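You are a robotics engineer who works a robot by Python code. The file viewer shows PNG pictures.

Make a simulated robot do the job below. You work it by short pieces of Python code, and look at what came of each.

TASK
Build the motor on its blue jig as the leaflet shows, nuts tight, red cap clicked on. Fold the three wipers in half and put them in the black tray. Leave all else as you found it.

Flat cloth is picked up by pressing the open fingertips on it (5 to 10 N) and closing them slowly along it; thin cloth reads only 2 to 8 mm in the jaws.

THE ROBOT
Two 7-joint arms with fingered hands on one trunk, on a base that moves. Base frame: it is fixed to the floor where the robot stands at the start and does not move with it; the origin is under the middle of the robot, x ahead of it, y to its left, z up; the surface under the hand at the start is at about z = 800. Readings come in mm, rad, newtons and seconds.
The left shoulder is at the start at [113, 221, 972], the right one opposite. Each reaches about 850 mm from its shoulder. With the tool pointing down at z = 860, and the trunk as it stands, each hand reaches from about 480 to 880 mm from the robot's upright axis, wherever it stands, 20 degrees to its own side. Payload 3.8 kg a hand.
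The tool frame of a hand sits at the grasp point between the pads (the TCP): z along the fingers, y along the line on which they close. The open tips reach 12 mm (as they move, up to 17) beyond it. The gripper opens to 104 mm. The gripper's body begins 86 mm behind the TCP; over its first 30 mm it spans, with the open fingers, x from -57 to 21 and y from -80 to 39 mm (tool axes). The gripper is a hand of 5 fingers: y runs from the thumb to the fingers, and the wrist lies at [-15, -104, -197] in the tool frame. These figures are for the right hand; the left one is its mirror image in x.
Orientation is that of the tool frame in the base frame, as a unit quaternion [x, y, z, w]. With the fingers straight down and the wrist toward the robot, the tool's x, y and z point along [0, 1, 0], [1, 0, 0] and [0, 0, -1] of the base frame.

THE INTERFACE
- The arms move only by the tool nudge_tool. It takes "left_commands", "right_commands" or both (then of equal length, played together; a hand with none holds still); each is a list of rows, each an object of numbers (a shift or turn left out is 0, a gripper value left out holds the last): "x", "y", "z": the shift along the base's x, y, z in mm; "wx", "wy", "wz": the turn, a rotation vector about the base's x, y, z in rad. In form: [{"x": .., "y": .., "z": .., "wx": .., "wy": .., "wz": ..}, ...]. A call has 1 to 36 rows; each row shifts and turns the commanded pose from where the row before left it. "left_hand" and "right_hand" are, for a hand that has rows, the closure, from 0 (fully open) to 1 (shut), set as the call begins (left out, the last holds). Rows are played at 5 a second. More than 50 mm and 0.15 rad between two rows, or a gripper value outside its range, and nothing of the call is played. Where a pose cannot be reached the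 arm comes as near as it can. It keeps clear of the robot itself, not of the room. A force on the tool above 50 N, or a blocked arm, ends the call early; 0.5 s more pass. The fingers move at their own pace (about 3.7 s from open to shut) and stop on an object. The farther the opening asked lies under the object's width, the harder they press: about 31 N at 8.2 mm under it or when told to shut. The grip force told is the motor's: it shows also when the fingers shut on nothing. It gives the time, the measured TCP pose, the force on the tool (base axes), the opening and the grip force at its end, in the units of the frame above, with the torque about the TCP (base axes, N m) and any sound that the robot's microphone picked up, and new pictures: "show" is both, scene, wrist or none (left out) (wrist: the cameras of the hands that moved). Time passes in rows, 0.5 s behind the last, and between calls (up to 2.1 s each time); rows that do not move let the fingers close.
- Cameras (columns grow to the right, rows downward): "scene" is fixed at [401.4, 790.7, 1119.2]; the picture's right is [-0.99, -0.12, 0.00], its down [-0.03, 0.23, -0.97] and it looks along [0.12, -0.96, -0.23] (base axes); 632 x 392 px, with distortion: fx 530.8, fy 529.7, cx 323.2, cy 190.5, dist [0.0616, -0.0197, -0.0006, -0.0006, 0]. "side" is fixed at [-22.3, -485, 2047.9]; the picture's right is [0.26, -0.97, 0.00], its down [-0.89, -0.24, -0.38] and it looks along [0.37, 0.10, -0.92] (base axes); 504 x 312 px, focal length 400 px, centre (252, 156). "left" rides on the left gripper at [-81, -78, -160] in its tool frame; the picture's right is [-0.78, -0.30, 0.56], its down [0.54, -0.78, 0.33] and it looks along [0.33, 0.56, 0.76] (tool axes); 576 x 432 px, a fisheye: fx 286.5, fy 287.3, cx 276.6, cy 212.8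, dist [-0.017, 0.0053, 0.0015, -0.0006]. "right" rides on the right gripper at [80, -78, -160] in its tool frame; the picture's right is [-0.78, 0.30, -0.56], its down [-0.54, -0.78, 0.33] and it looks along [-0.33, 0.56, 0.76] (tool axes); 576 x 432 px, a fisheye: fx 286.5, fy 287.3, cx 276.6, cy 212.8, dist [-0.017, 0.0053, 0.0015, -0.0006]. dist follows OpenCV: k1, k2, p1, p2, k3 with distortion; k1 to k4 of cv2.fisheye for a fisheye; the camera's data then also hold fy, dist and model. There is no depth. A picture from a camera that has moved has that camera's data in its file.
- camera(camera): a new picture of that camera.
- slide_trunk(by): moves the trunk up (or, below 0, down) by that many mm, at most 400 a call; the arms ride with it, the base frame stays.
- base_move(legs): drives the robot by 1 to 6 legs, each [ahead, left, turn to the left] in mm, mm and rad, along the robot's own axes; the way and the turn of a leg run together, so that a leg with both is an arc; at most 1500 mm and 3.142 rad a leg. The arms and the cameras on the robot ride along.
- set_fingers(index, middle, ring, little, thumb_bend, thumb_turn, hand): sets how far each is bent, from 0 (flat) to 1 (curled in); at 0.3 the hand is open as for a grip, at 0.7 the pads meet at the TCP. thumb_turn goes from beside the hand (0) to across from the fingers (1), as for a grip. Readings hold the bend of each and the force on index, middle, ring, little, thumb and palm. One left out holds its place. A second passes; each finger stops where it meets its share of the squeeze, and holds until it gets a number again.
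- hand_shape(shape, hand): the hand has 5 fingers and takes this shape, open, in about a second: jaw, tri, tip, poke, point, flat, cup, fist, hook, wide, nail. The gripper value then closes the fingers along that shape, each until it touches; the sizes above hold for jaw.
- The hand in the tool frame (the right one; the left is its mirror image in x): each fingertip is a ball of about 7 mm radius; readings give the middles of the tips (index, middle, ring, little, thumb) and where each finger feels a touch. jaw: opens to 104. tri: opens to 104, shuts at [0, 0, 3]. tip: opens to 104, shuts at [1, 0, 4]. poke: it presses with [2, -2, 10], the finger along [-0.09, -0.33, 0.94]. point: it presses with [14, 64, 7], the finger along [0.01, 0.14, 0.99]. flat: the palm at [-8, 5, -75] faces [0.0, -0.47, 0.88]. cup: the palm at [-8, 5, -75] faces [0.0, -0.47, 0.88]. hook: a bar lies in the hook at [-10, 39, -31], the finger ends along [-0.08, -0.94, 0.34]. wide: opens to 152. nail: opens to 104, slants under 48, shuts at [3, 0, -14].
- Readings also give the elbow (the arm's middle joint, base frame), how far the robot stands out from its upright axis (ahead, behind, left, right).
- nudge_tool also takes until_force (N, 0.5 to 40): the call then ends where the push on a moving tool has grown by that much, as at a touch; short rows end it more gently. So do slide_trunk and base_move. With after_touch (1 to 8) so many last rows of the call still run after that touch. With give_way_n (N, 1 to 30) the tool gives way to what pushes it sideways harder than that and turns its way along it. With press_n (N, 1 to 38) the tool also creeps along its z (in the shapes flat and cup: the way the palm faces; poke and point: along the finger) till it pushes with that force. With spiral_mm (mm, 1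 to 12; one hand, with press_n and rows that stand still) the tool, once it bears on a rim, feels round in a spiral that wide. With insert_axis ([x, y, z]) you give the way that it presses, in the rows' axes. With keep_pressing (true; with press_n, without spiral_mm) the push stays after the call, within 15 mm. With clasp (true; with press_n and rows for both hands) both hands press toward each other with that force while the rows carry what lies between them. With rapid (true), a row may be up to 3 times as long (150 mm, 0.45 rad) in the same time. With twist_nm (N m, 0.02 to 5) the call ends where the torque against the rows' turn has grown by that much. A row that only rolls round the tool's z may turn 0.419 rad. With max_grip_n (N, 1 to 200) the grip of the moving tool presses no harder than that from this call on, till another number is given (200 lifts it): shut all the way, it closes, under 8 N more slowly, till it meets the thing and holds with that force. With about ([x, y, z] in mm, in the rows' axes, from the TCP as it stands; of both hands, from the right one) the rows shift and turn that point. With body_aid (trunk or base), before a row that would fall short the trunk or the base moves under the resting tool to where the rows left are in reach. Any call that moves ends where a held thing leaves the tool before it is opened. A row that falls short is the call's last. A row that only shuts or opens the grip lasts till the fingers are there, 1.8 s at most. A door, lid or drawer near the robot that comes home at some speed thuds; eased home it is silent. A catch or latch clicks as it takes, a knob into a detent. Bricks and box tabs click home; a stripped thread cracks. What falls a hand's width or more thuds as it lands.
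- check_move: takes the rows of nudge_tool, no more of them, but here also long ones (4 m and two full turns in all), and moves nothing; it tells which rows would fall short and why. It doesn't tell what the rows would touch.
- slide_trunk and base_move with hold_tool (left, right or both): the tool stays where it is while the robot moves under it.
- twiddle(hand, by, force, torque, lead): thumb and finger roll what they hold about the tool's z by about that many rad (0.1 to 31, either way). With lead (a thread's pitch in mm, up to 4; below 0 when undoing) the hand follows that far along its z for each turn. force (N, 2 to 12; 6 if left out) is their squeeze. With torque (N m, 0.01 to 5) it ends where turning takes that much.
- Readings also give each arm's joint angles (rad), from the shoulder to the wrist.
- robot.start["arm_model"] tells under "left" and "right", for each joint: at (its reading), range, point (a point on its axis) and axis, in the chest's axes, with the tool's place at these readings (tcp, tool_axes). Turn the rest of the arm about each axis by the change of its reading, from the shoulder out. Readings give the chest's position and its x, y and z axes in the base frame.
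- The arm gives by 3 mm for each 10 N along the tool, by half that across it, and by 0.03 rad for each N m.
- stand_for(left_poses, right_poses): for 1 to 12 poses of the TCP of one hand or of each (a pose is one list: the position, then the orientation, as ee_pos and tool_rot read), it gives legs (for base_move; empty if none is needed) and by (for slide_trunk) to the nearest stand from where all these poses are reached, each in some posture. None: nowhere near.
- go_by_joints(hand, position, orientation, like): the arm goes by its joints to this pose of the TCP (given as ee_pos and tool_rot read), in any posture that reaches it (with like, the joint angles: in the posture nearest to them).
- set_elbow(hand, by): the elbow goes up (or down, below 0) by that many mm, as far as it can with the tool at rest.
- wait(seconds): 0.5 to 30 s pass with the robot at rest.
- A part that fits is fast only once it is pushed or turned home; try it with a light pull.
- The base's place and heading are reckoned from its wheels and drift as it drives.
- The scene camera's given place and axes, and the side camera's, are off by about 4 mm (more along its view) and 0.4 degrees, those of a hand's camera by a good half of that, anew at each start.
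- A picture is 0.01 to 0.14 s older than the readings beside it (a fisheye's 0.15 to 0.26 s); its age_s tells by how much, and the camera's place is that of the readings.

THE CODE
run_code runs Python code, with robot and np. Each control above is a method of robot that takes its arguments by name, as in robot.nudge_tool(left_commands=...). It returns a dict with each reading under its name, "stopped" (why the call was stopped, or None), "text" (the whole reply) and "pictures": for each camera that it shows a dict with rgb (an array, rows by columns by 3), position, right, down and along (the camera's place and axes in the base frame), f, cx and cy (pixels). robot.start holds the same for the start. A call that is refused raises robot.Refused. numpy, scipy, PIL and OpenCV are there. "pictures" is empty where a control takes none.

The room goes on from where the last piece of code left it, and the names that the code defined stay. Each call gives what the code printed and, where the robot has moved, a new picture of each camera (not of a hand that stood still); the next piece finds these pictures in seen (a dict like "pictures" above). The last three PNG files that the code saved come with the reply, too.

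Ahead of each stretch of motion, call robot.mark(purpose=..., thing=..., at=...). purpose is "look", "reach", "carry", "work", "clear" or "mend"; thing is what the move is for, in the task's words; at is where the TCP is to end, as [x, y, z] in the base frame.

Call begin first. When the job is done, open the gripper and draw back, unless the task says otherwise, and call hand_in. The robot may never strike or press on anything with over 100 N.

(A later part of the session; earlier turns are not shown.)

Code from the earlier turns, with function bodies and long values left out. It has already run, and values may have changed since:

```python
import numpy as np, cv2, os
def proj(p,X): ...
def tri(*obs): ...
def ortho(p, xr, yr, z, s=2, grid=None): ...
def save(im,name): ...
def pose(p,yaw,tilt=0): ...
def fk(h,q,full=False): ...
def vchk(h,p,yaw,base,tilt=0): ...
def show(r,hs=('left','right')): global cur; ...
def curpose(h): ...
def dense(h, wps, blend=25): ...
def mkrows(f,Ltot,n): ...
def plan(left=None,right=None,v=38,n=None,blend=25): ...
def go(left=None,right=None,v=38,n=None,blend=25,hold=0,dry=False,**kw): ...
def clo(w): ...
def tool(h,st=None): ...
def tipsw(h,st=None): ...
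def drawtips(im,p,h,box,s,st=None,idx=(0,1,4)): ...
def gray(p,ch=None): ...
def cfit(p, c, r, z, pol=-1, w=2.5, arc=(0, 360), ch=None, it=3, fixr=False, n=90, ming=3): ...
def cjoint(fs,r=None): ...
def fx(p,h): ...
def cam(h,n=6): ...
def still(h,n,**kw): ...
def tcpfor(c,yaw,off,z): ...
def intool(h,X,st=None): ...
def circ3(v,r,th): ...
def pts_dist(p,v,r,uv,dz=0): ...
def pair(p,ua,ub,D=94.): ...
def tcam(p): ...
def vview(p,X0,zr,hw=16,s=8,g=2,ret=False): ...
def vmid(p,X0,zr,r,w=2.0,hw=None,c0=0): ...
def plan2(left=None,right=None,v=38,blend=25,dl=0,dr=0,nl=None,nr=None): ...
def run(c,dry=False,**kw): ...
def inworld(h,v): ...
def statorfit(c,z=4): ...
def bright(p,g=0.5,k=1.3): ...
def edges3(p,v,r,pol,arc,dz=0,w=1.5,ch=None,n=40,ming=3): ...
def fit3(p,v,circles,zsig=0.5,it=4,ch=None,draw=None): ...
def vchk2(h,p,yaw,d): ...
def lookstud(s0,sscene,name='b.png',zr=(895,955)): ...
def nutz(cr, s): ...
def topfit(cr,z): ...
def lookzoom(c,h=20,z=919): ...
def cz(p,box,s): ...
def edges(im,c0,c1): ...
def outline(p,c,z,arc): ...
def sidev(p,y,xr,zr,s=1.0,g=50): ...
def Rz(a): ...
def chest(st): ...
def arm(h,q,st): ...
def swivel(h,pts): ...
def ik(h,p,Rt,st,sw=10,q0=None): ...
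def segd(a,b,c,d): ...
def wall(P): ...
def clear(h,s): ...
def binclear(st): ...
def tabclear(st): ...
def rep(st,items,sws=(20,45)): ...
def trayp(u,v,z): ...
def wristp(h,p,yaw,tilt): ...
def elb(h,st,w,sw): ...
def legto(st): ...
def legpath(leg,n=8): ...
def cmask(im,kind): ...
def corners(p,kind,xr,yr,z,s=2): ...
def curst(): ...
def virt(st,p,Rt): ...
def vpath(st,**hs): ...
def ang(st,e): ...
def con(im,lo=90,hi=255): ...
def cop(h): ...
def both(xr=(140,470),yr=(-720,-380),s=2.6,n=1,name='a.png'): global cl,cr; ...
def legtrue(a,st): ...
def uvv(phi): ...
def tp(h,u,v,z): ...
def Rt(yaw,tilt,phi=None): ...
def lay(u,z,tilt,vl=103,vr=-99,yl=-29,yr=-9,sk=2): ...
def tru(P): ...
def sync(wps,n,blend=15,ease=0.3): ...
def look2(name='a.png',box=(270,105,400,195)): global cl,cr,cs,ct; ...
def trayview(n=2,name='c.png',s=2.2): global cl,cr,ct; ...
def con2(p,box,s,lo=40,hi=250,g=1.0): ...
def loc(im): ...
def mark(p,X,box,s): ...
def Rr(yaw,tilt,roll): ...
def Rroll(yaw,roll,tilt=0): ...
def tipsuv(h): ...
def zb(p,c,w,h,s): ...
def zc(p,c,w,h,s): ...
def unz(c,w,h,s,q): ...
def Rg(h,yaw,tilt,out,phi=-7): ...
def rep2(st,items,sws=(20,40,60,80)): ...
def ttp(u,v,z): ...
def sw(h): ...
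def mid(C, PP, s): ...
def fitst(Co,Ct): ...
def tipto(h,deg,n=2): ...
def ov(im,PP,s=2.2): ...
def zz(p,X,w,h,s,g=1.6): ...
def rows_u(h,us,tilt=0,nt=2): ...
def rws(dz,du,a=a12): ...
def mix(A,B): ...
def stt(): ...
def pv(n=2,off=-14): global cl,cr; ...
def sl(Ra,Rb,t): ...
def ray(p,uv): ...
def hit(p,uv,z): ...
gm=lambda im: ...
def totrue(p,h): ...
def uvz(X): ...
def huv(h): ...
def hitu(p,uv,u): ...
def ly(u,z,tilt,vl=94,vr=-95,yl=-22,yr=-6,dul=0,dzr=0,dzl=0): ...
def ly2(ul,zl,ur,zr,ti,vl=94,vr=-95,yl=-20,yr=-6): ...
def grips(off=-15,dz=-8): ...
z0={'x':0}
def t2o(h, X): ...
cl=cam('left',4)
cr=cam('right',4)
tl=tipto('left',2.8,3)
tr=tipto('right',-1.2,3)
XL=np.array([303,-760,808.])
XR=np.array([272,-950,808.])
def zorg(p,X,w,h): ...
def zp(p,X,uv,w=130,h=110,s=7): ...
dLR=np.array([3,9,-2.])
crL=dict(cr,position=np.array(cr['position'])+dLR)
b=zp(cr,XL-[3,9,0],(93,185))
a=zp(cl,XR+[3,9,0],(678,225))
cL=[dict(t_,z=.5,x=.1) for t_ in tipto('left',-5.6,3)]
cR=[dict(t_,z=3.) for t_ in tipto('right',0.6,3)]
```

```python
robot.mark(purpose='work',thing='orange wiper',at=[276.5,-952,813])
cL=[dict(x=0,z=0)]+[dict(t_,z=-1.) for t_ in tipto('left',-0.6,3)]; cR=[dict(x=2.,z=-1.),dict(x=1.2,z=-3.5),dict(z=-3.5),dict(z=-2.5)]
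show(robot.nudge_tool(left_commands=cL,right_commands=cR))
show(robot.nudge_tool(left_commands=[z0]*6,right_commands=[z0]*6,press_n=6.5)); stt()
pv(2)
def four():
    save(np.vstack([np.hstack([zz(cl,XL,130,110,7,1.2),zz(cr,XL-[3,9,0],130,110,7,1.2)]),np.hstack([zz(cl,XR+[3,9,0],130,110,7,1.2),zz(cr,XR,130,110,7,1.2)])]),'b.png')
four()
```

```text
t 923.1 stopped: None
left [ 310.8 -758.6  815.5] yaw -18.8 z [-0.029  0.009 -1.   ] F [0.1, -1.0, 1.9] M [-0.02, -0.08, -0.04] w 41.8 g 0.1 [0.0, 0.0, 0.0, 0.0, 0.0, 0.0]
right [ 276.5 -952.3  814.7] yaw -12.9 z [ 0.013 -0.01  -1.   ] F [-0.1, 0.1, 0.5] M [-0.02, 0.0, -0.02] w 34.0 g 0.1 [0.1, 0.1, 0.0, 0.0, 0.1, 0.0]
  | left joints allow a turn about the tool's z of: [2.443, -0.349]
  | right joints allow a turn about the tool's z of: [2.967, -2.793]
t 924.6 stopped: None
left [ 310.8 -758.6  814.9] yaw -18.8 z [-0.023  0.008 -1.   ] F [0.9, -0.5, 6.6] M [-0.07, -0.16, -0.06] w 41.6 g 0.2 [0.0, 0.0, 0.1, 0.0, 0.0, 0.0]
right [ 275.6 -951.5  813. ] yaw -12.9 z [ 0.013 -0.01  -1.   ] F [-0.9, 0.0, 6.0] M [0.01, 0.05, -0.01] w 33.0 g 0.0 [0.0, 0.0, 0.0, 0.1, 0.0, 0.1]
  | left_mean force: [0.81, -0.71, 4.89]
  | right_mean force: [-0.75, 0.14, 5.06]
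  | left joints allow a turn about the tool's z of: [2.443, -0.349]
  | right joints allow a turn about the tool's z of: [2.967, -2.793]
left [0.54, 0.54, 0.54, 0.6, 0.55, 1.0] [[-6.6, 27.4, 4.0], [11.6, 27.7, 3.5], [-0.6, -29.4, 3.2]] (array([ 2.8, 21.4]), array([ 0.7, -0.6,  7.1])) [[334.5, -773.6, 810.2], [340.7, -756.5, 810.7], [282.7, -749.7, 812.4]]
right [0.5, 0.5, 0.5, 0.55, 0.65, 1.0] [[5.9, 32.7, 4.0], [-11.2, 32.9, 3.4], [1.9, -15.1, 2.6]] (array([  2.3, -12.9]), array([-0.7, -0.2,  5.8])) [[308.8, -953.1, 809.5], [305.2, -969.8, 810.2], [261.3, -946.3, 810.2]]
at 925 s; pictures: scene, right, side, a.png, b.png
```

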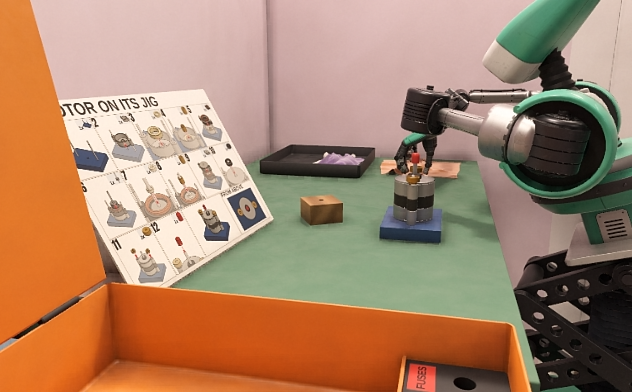

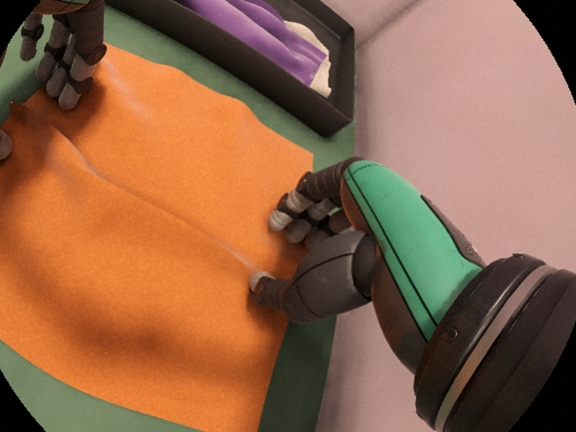

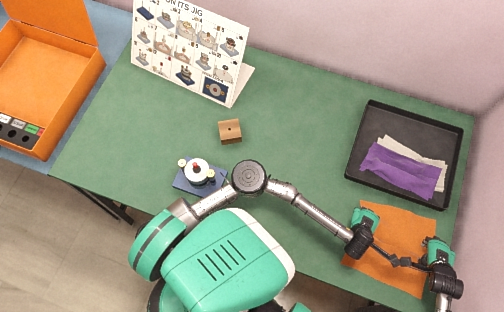

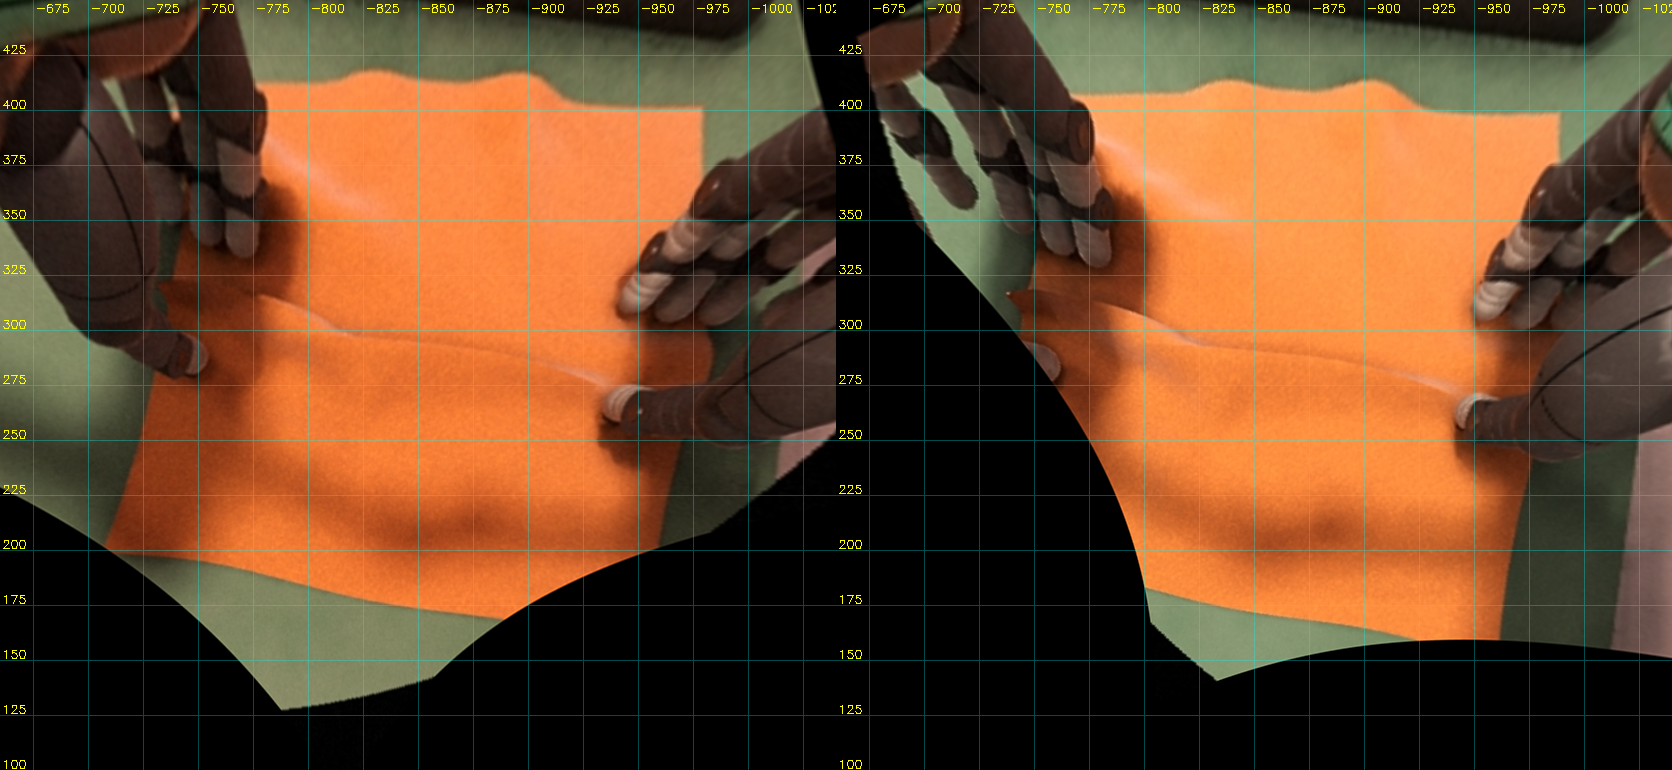

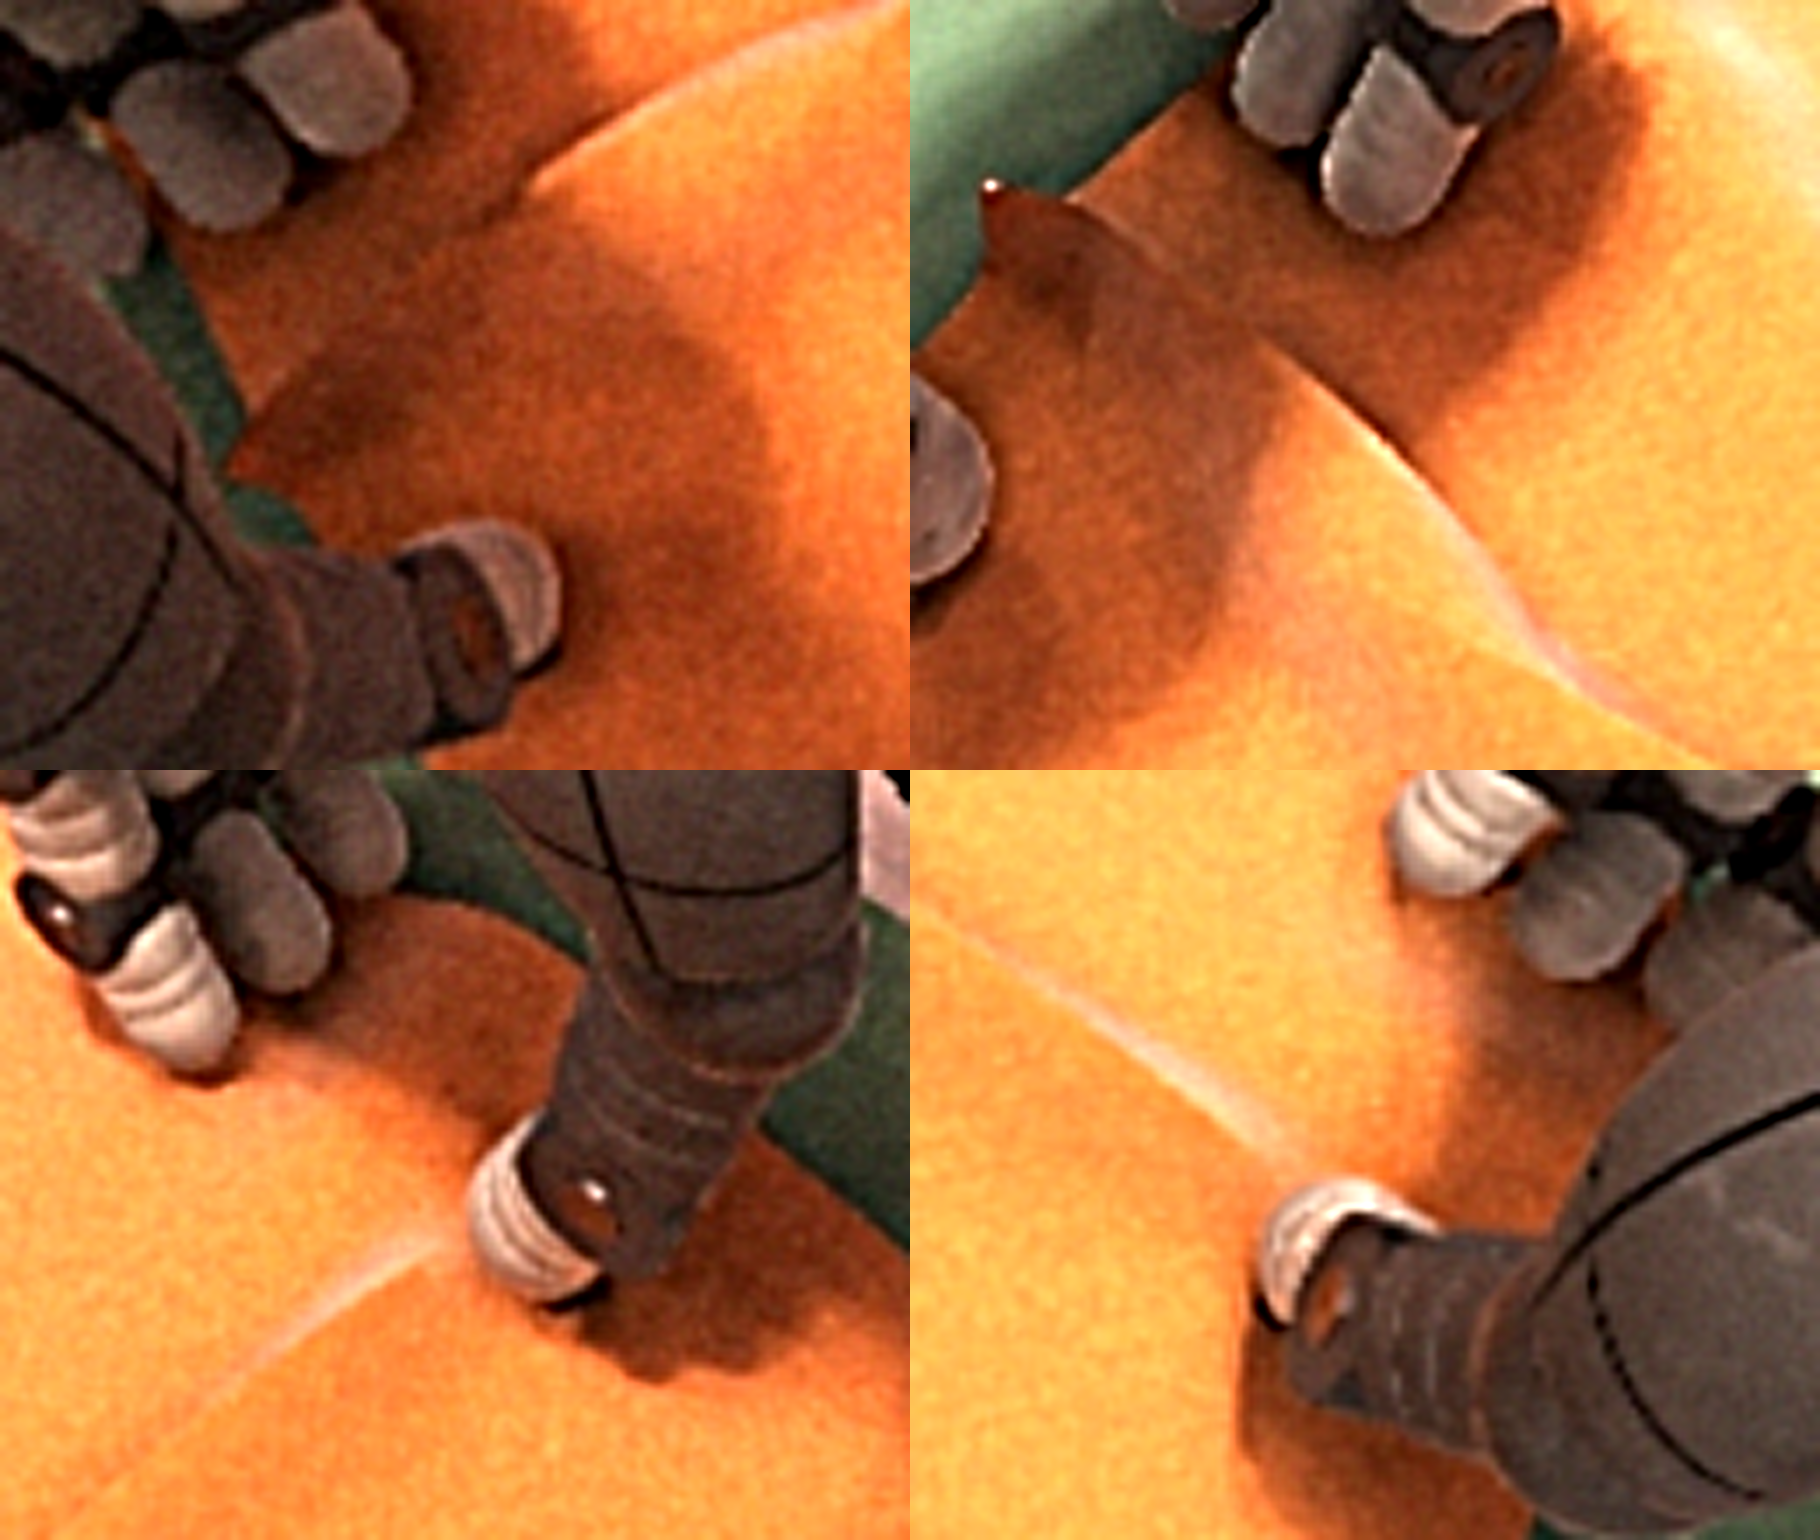

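```python
show(robot.nudge_tool(left_commands=tipto('left',-1.3,2)+[z0]*3,right_commands=tipto('right',0.9,2)+[z0]*3,press_n=6.5)); stt()
show(robot.set_fingers(thumb_bend=.75,hand='right'),['right']); stt()
pv(2); four()
```

```text
t 925.9 stopped: None
left [ 310.4 -758.5  814.6] yaw -18.8 z [-0.006  0.001 -1.   ] F [0.6, -0.5, 5.8] M [0.0, -0.04, -0.02] w 41.6 g 0.1 [0.0, 0.1, 0.1, 0.1, 0.1, 0.1]
right [ 276.1 -951.5  812.6] yaw -12.9 z [ 0.001 -0.007 -1.   ] F [-0.6, 0.1, 7.5] M [-0.05, 0.0, -0.05] w 33.5 g 0.1 [0.1, 0.1, 0.1, 0.1, 0.1, 0.1]
  | left_mean force: [0.52, -0.32, 6.21]
  | right_mean force: [-0.28, -0.18, 6.29]
  | left joints allow a turn about the tool's z of: [2.443, -0.349]
  | right joints allow a turn about the tool's z of: [2.967, -2.793]
left [0.54, 0.54, 0.54, 0.6, 0.55, 1.0] [[-6.5, 28.4, 3.9], [11.6, 27.7, 3.5], [-0.6, -29.4, 3.2]] (array([7.5, 2.5]), array([ 0.4, -0.6,  6.3])) [[335.2, -773.8, 810.5], [340.3, -756.4, 810.9], [282.4, -749.6, 811.6]]
right [0.5, 0.5, 0.5, 0.55, 0.64, 1.0] [[5.9, 32.7, 4.0], [-11.2, 32.9, 3.4], [1.9, -15.1, 2.6]] (array([-4.6, -1.8]), array([-0.4, -0. ,  7.3])) [[309.3, -953.1, 808.6], [305.7, -969.8, 809.3], [261.8, -946.3, 810.0]]
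t 926.8 stopped: None
right [ 277.  -951.8  812.5] yaw -12.9 z [ 0.005 -0.009 -1.   ] F [-1.4, 0.3, 4.8] M [-0.11, -0.19, -0.05] w 16.4 g 0.0 [0.1, 0.0, 0.0, 0.0, 0.0, 0.0]
  | left_mean force: [0.57, -0.25, 5.88]
  | right_mean force: [-0.96, 0.02, 5.88]
left [0.54, 0.54, 0.54, 0.6, 0.55, 1.0] [[-6.5, 28.4, 3.9], [11.6, 27.7, 3.5], [-0.6, -29.4, 3.2]] (array([4.2, 2.1]), array([ 0.3, -0.4,  6. ])) [[335.2, -773.8, 810.6], [340.4, -756.4, 811.0], [282.4, -749.6, 811.5]]
right [0.5, 0.51, 0.5, 0.55, 0.75, 1.0] [[5.9, 32.7, 4.0], [-10.6, 31.8, 4.1], [3.2, 2.1, -1.0]] (array([-10.8,  40.4]), array([-1.2,  0.2,  4.6])) [[310.2, -953.4, 808.7], [305.6, -969.3, 808.7], [279.8, -949.1, 813.5]]
at 927 s; pictures: scene, right, side, a.png, b.png
```

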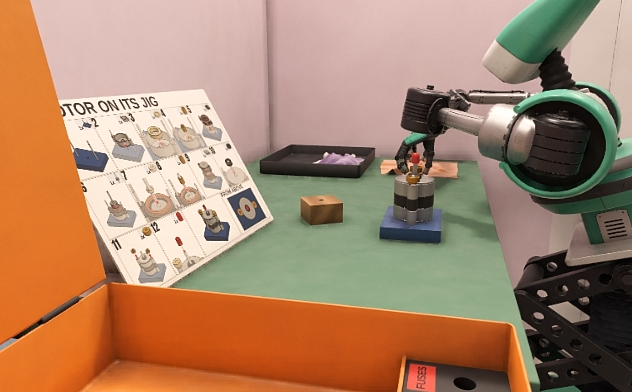

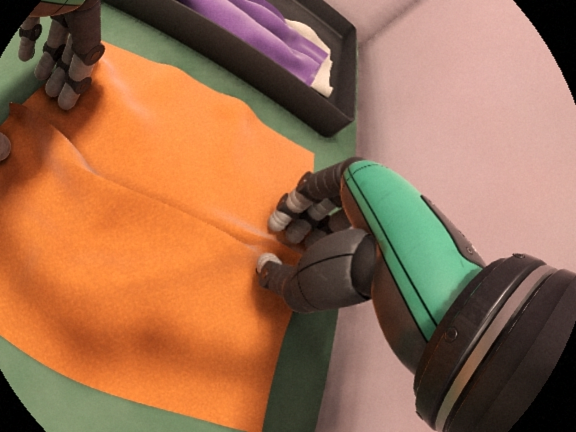

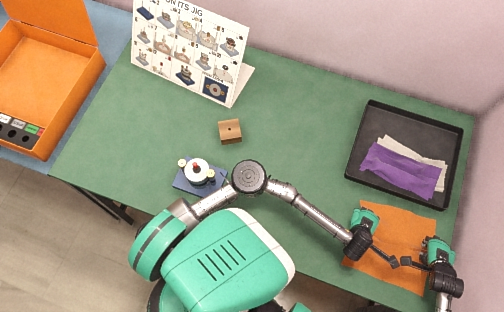

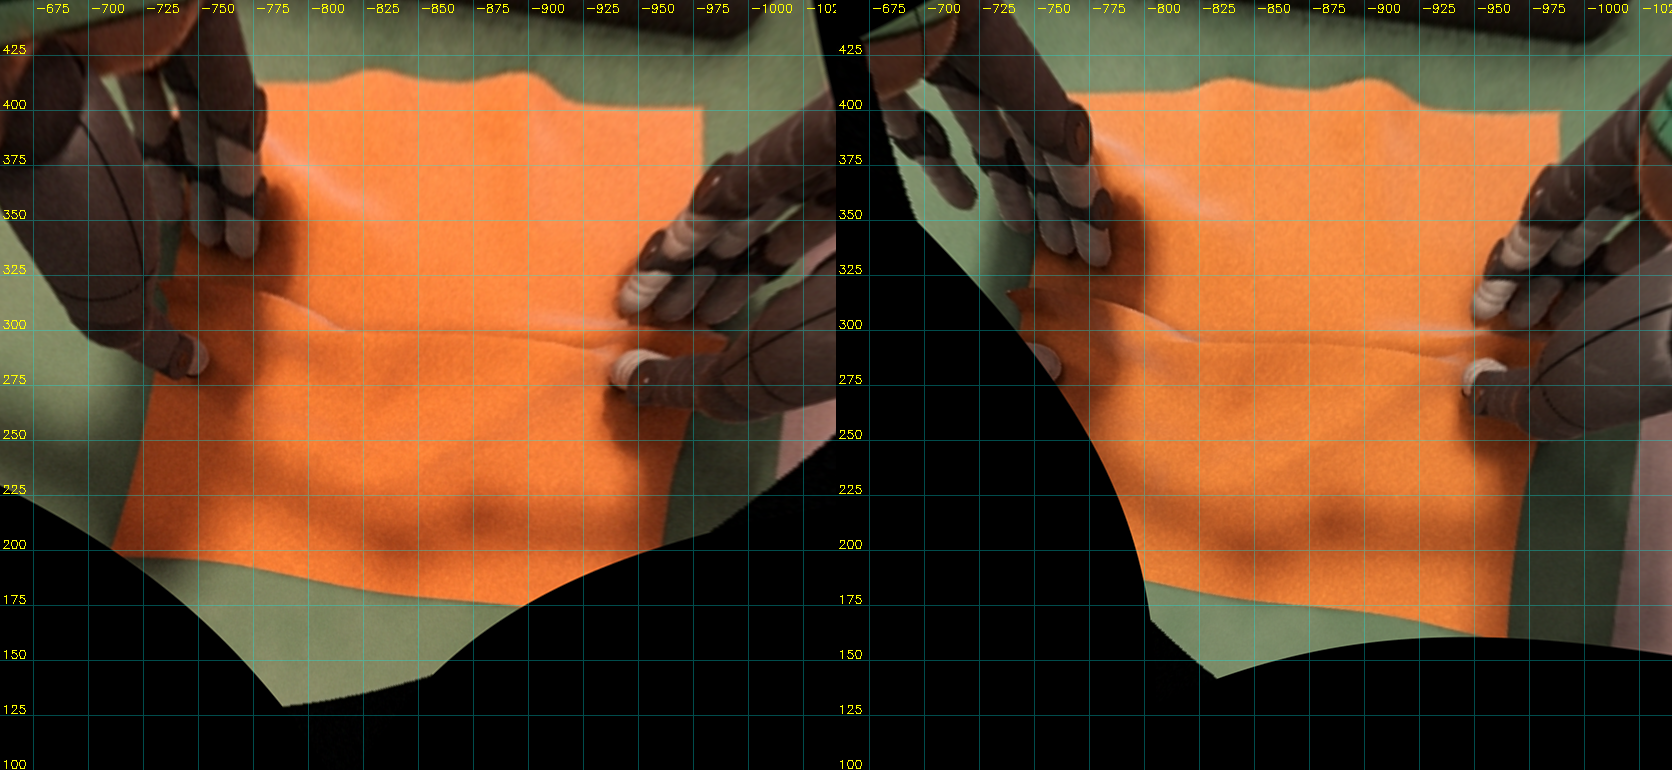

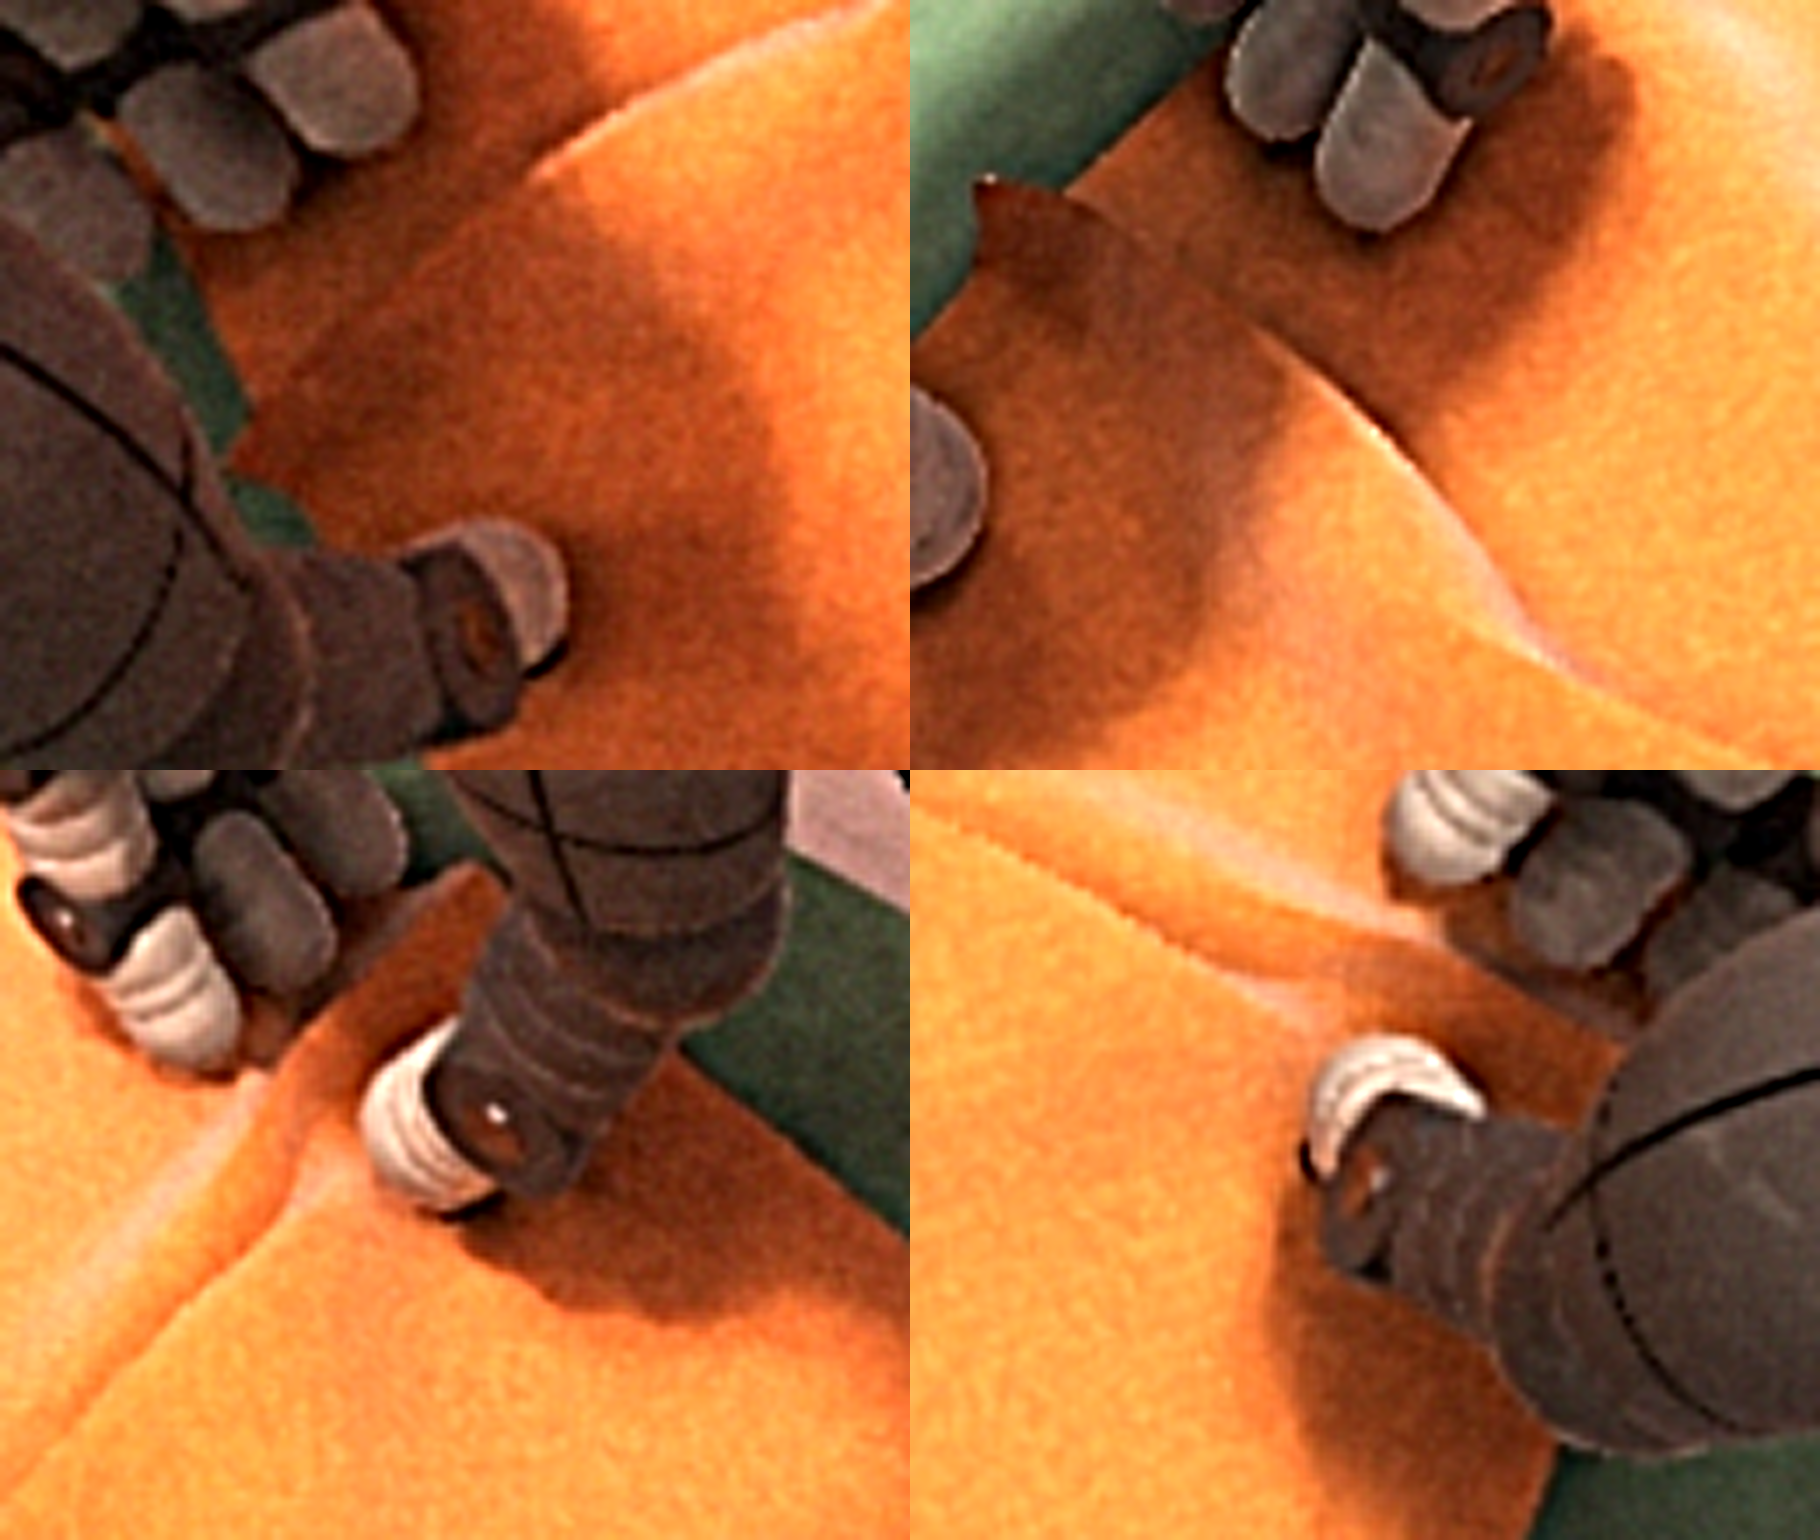

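```python
robot.mark(purpose='reach',thing='orange wiper',at=[310.4,-758.5,814])
show(robot.set_fingers(index=.65,middle=.65,ring=.65,little=.65,thumb_bend=.66,hand='left'),['left']); stt()
pv(2); four()
```

```text
t 928.1 stopped: None
left [ 311.6 -759.1  815.5] yaw -19.0 z [ 0.004 -0.002 -1.   ] F [2.9, -2.8, 9.0] M [-0.06, -0.3, -0.1] w 14.5 g 0.0 [0.1, 0.0, 0.0, 0.1, 0.1, 0.0]
  | left_mean force: [1.34, -1.53, 7.62]
  | right_mean force: [-1.22, 0.22, 4.8]
left [0.64, 0.55, 0.64, 0.65, 0.66, 1.0] [[-6.0, 15.4, 4.3], [11.8, 26.3, 4.8], [-2.0, -14.2, 4.0]] (array([ 7.9, 29.6]), array([ 2.7, -2.9,  9.5])) [[324.2, -769.8, 811.3], [340.3, -756.5, 810.8], [297.5, -756.4, 811.4]]
right [0.51, 0.51, 0.5, 0.55, 0.74, 1.0] [[5.5, 32.2, 4.7], [-10.6, 31.8, 4.1], [4.0, 1.5, -1.2]] (array([-6.6, 39.4]), array([-1.1,  0.2,  4.6])) [[309.8, -953.8, 808.0], [305.8, -969.4, 808.7], [279.6, -948.3, 813.7]]
at 928 s; pictures: scene, left, side, a.png, b.png
```

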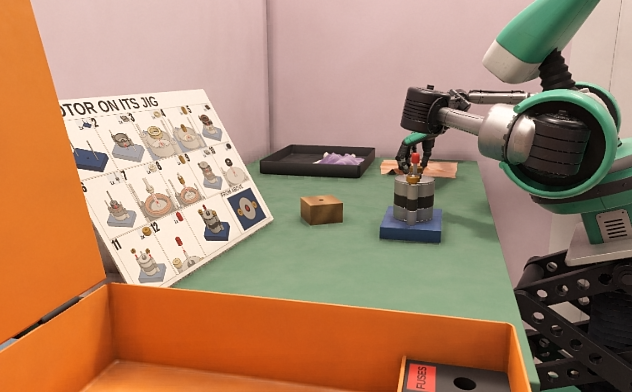

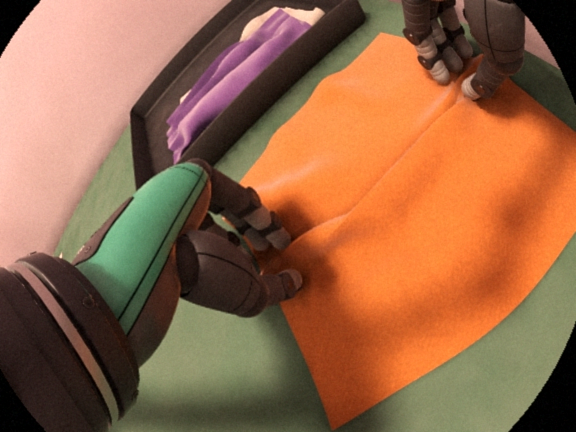

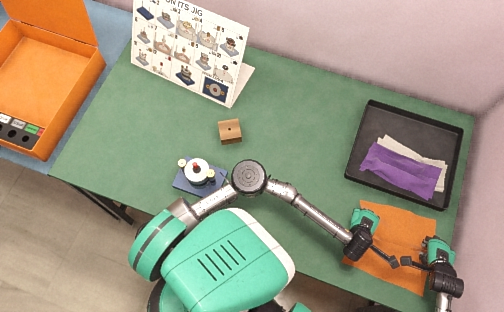

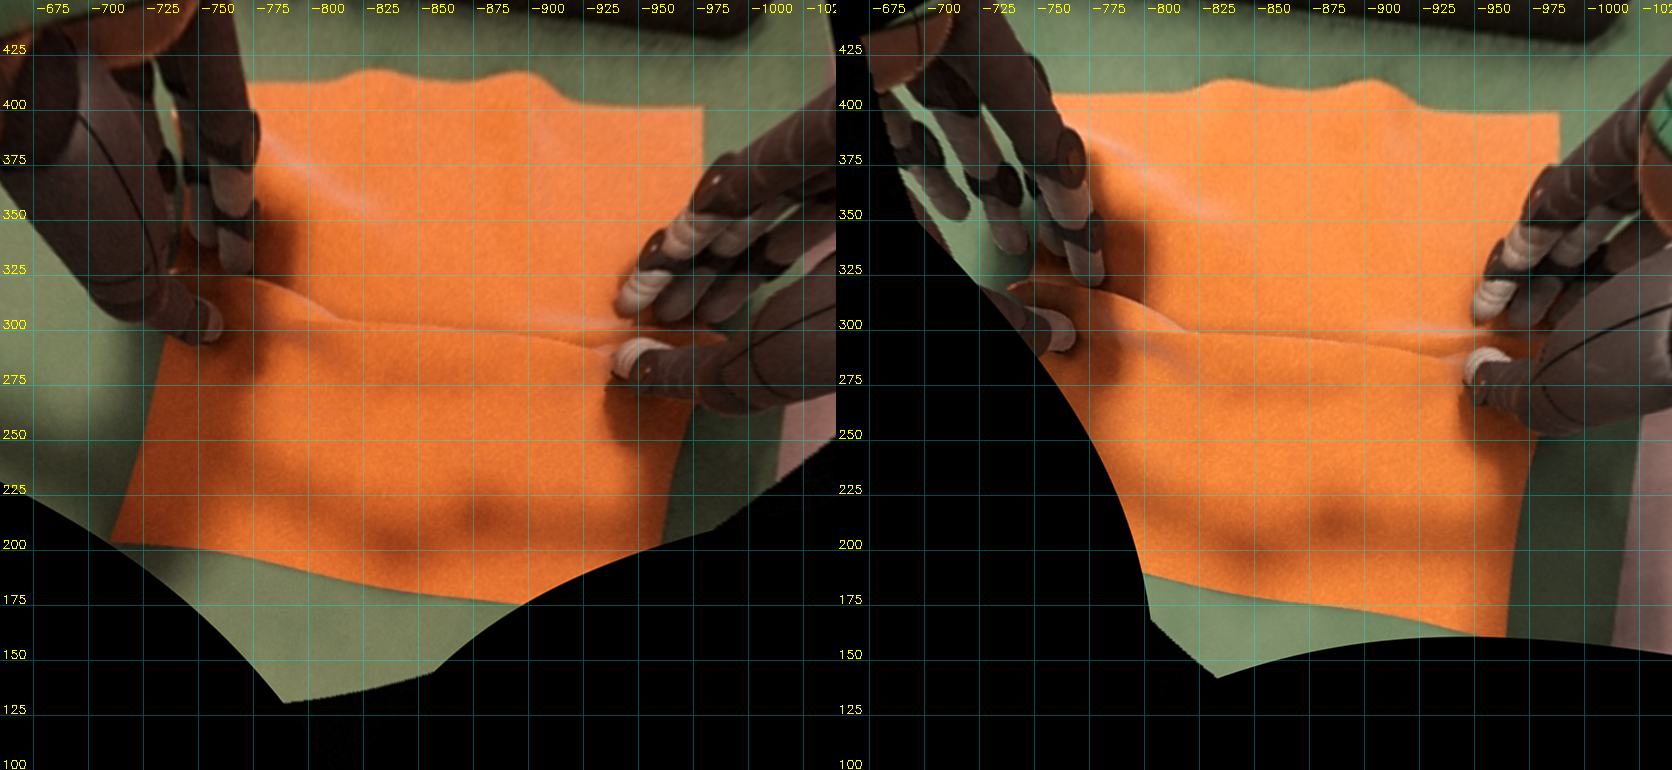

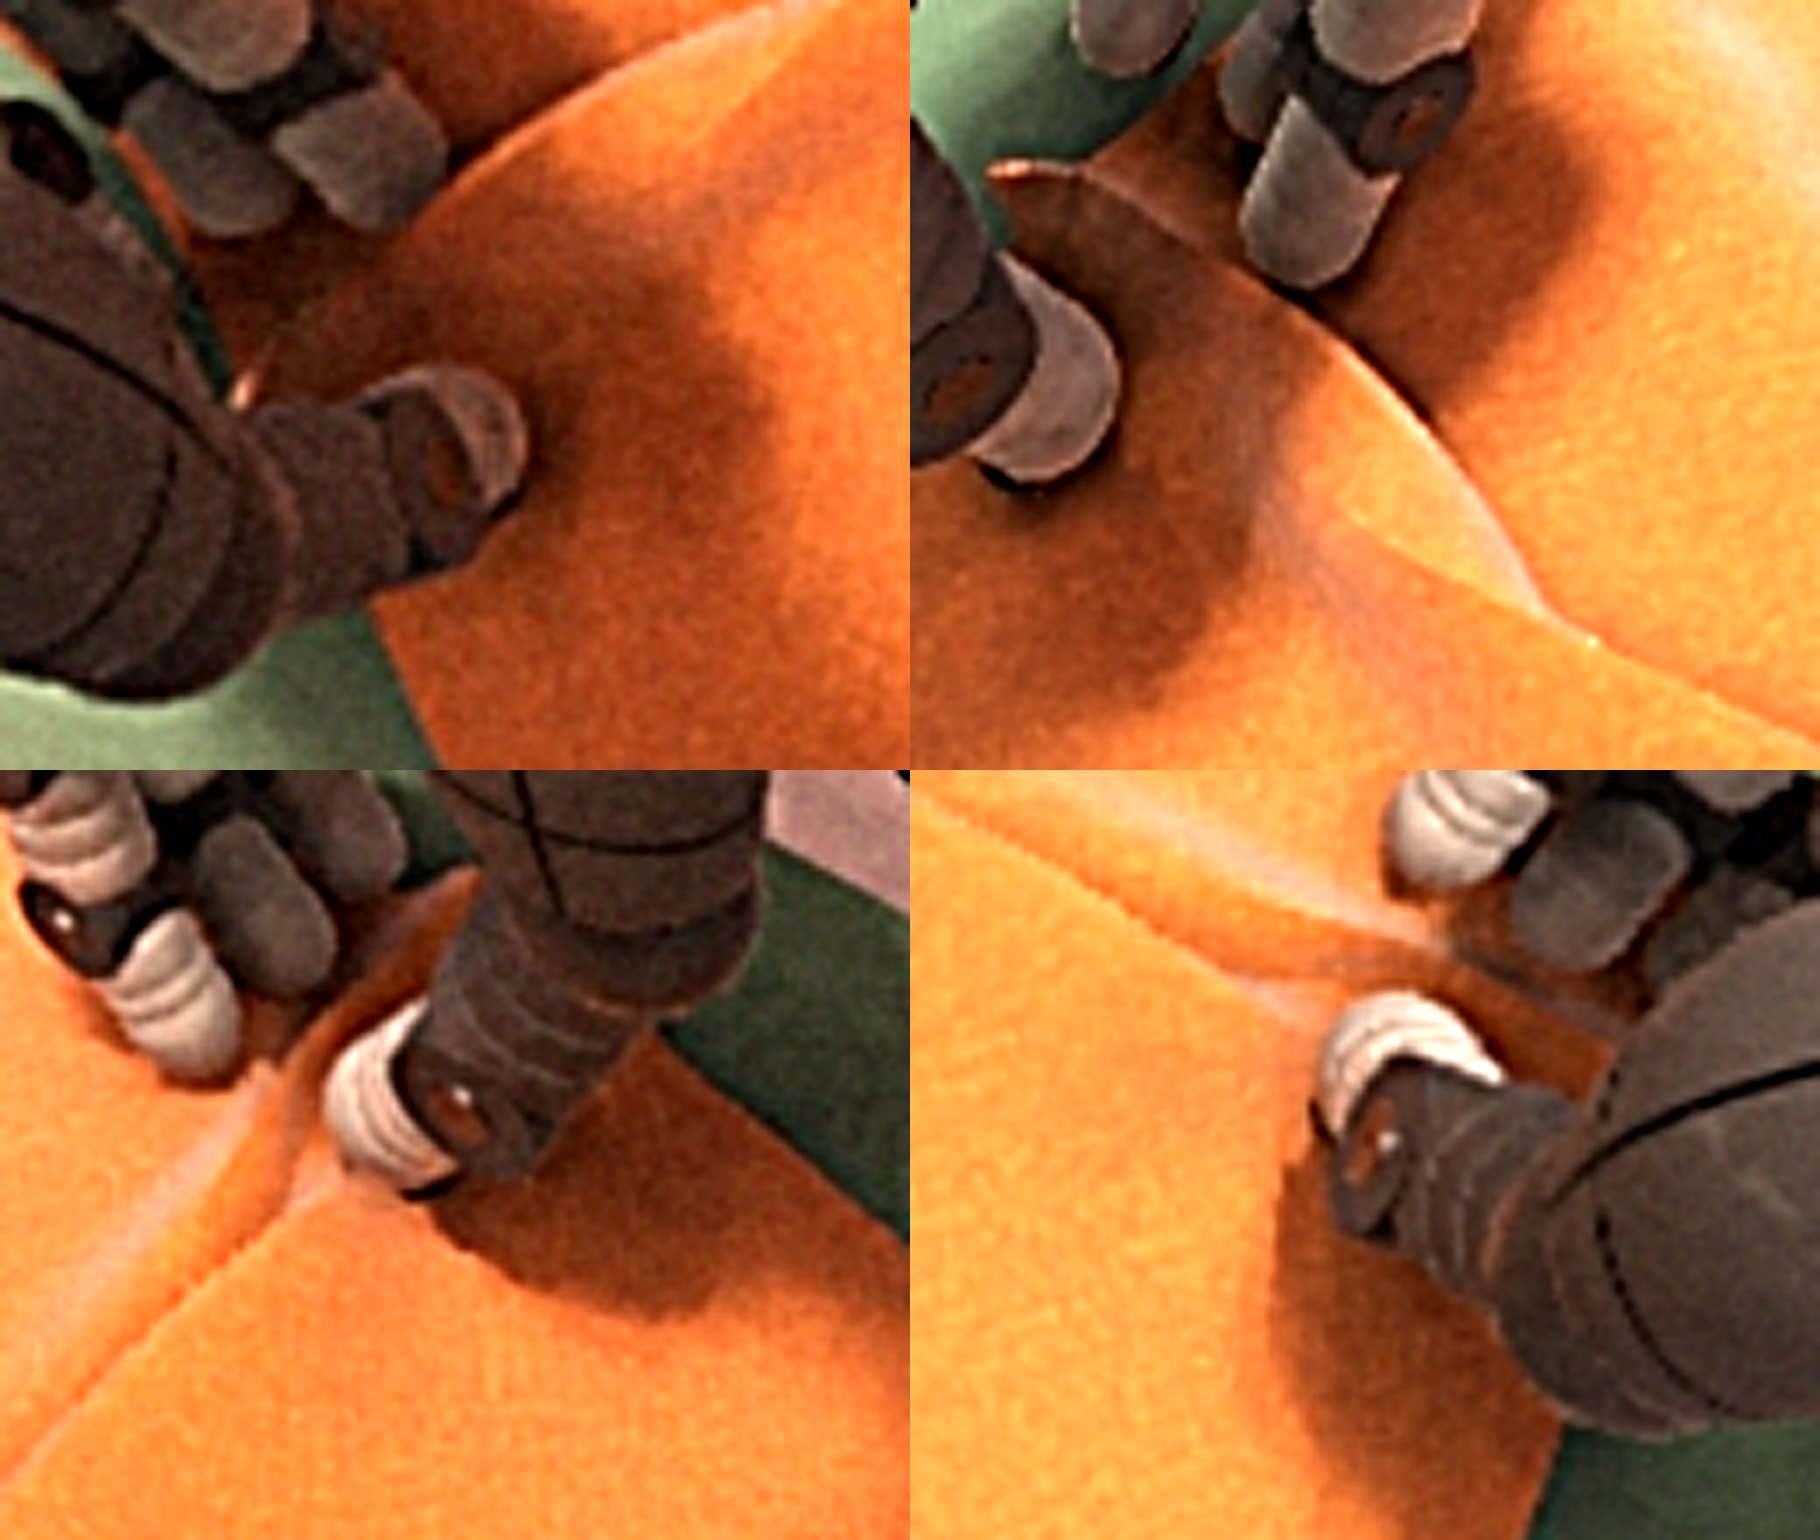

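```python
robot.mark(purpose='mend',thing='orange wiper',at=[314,-760,815])
def rollto(h,deg):  # + raises the side at world +y
    Rm=curpose(h)[1].as_matrix(); yv=Rm[:,1].copy(); yv[2]=0; yv/=np.linalg.norm(yv); return np.radians(deg)*yv
def rows(h,d,tip=0,roll=0,fr=(1,1,1)):
    fr=np.array(fr,float); fr/=fr.sum(); t_=tipto(h,tip,1)[0]; w=np.array([t_['wx'],t_['wy'],t_['wz']])+rollto(h,roll)
    return [dict(zip(('x','y','z','wx','wy','wz'),map(float,np.r_[np.array(d)*f,w*f]))) for f in fr]
cL=rows('left',[0,0,3.5],0,0,(1,))+rows('left',[2.5,-.8,3.5],0,1.6,(1,1))
cR=rows('right',[0,0,5],0,0,(1,))+rows('right',[5,-1,9],1.0,0.5,(1,1))
show(robot.nudge_tool(left_commands=cL,right_commands=cR))
show(robot.set_fingers(index=.635,middle=.615,ring=.615,little=.62,thumb_bend=.62,hand='right'),['right'])
show(robot.set_fingers(index=.55,middle=.55,ring=.55,little=.6,thumb_bend=.56,hand='left'),['left']); stt()
XL=np.array([310,-760,808.]); XR=np.array([284,-950,808.]); pv(2); four()
```

```text
t 929.4 stopped: stopped in row 3 (right hand): the held thing left the tool; the commanded pose is now the measured one
left [ 313.1 -759.3  818.2] yaw -18.5 z [ 0.001  0.03  -1.   ] F [0.5, -0.1, -0.3] M [-0.01, 0.05, -0.02] w 13.1 g 0.1 [0.0, 0.0, 0.0, 0.0, 0.0, 0.0]
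right [ 281.3 -953.5  822.8] yaw -12.9 z [-0.025  0.008 -1.   ] F [0.0, 0.3, 0.2] M [-0.05, 0.0, -0.04] w 17.0 g 0.1 [0.0, 0.0, 0.0, 0.0, 0.0, 0.0]
  | left joints allow a turn about the tool's z of: [2.269, -0.349]
  | right joints allow a turn about the tool's z of: [1.396, -1.745]
  | stopped in row 3 (right hand): the held thing left the tool; the commanded pose is now the measured one
t 930.6 stopped: None
right [ 281.3 -953.4  822.6] yaw -12.9 z [-0.025  0.008 -1.   ] F [-0.3, 0.3, -0.1] M [-0.05, -0.06, -0.04] w 23.5 g 0.1 [0.1, 0.0, 0.0, 0.1, 0.1, 0.1]
  | left_mean force: [0.24, 0.14, -0.55]
  | right_mean force: [-0.29, 0.25, -0.08]
t 931.9 stopped: None
left [ 313.  -759.3  817.9] yaw -18.5 z [ 0.001  0.03  -1.   ] F [0.4, 0.1, -0.5] M [-0.04, 0.02, -0.03] w 36.8 g 0.0 [0.1, 0.0, 0.0, 0.0, 0.0, 0.1]
  | left_mean force: [0.24, 0.15, -0.56]
  | right_mean force: [-0.24, 0.22, -0.07]
left [0.56, 0.55, 0.55, 0.6, 0.56, 1.0] [[-5.8, 25.3, 3.4], [11.0, 27.0, 2.9], [-1.4, -26.3, 2.7]] (array([nan, nan]), array([0.2, 0. , 0. ])) [[335.1, -772.7, 814.1], [342.1, -757.4, 815.1], [287.6, -752.2, 815.4]]
right [0.63, 0.61, 0.61, 0.62, 0.61, 1.0] [[6.0, 15.3, 4.2], [-10.8, 18.5, 5.2], [1.5, -17.8, 2.2]] (array([  63.9, -168.5]), array([-0.1,  0.2, -0.2])) [[297.4, -950.9, 817.9], [296.8, -968.0, 816.8], [264.2, -947.9, 820.8]]
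at 932 s; pictures: scene, right, left, side, a.png, b.png
```

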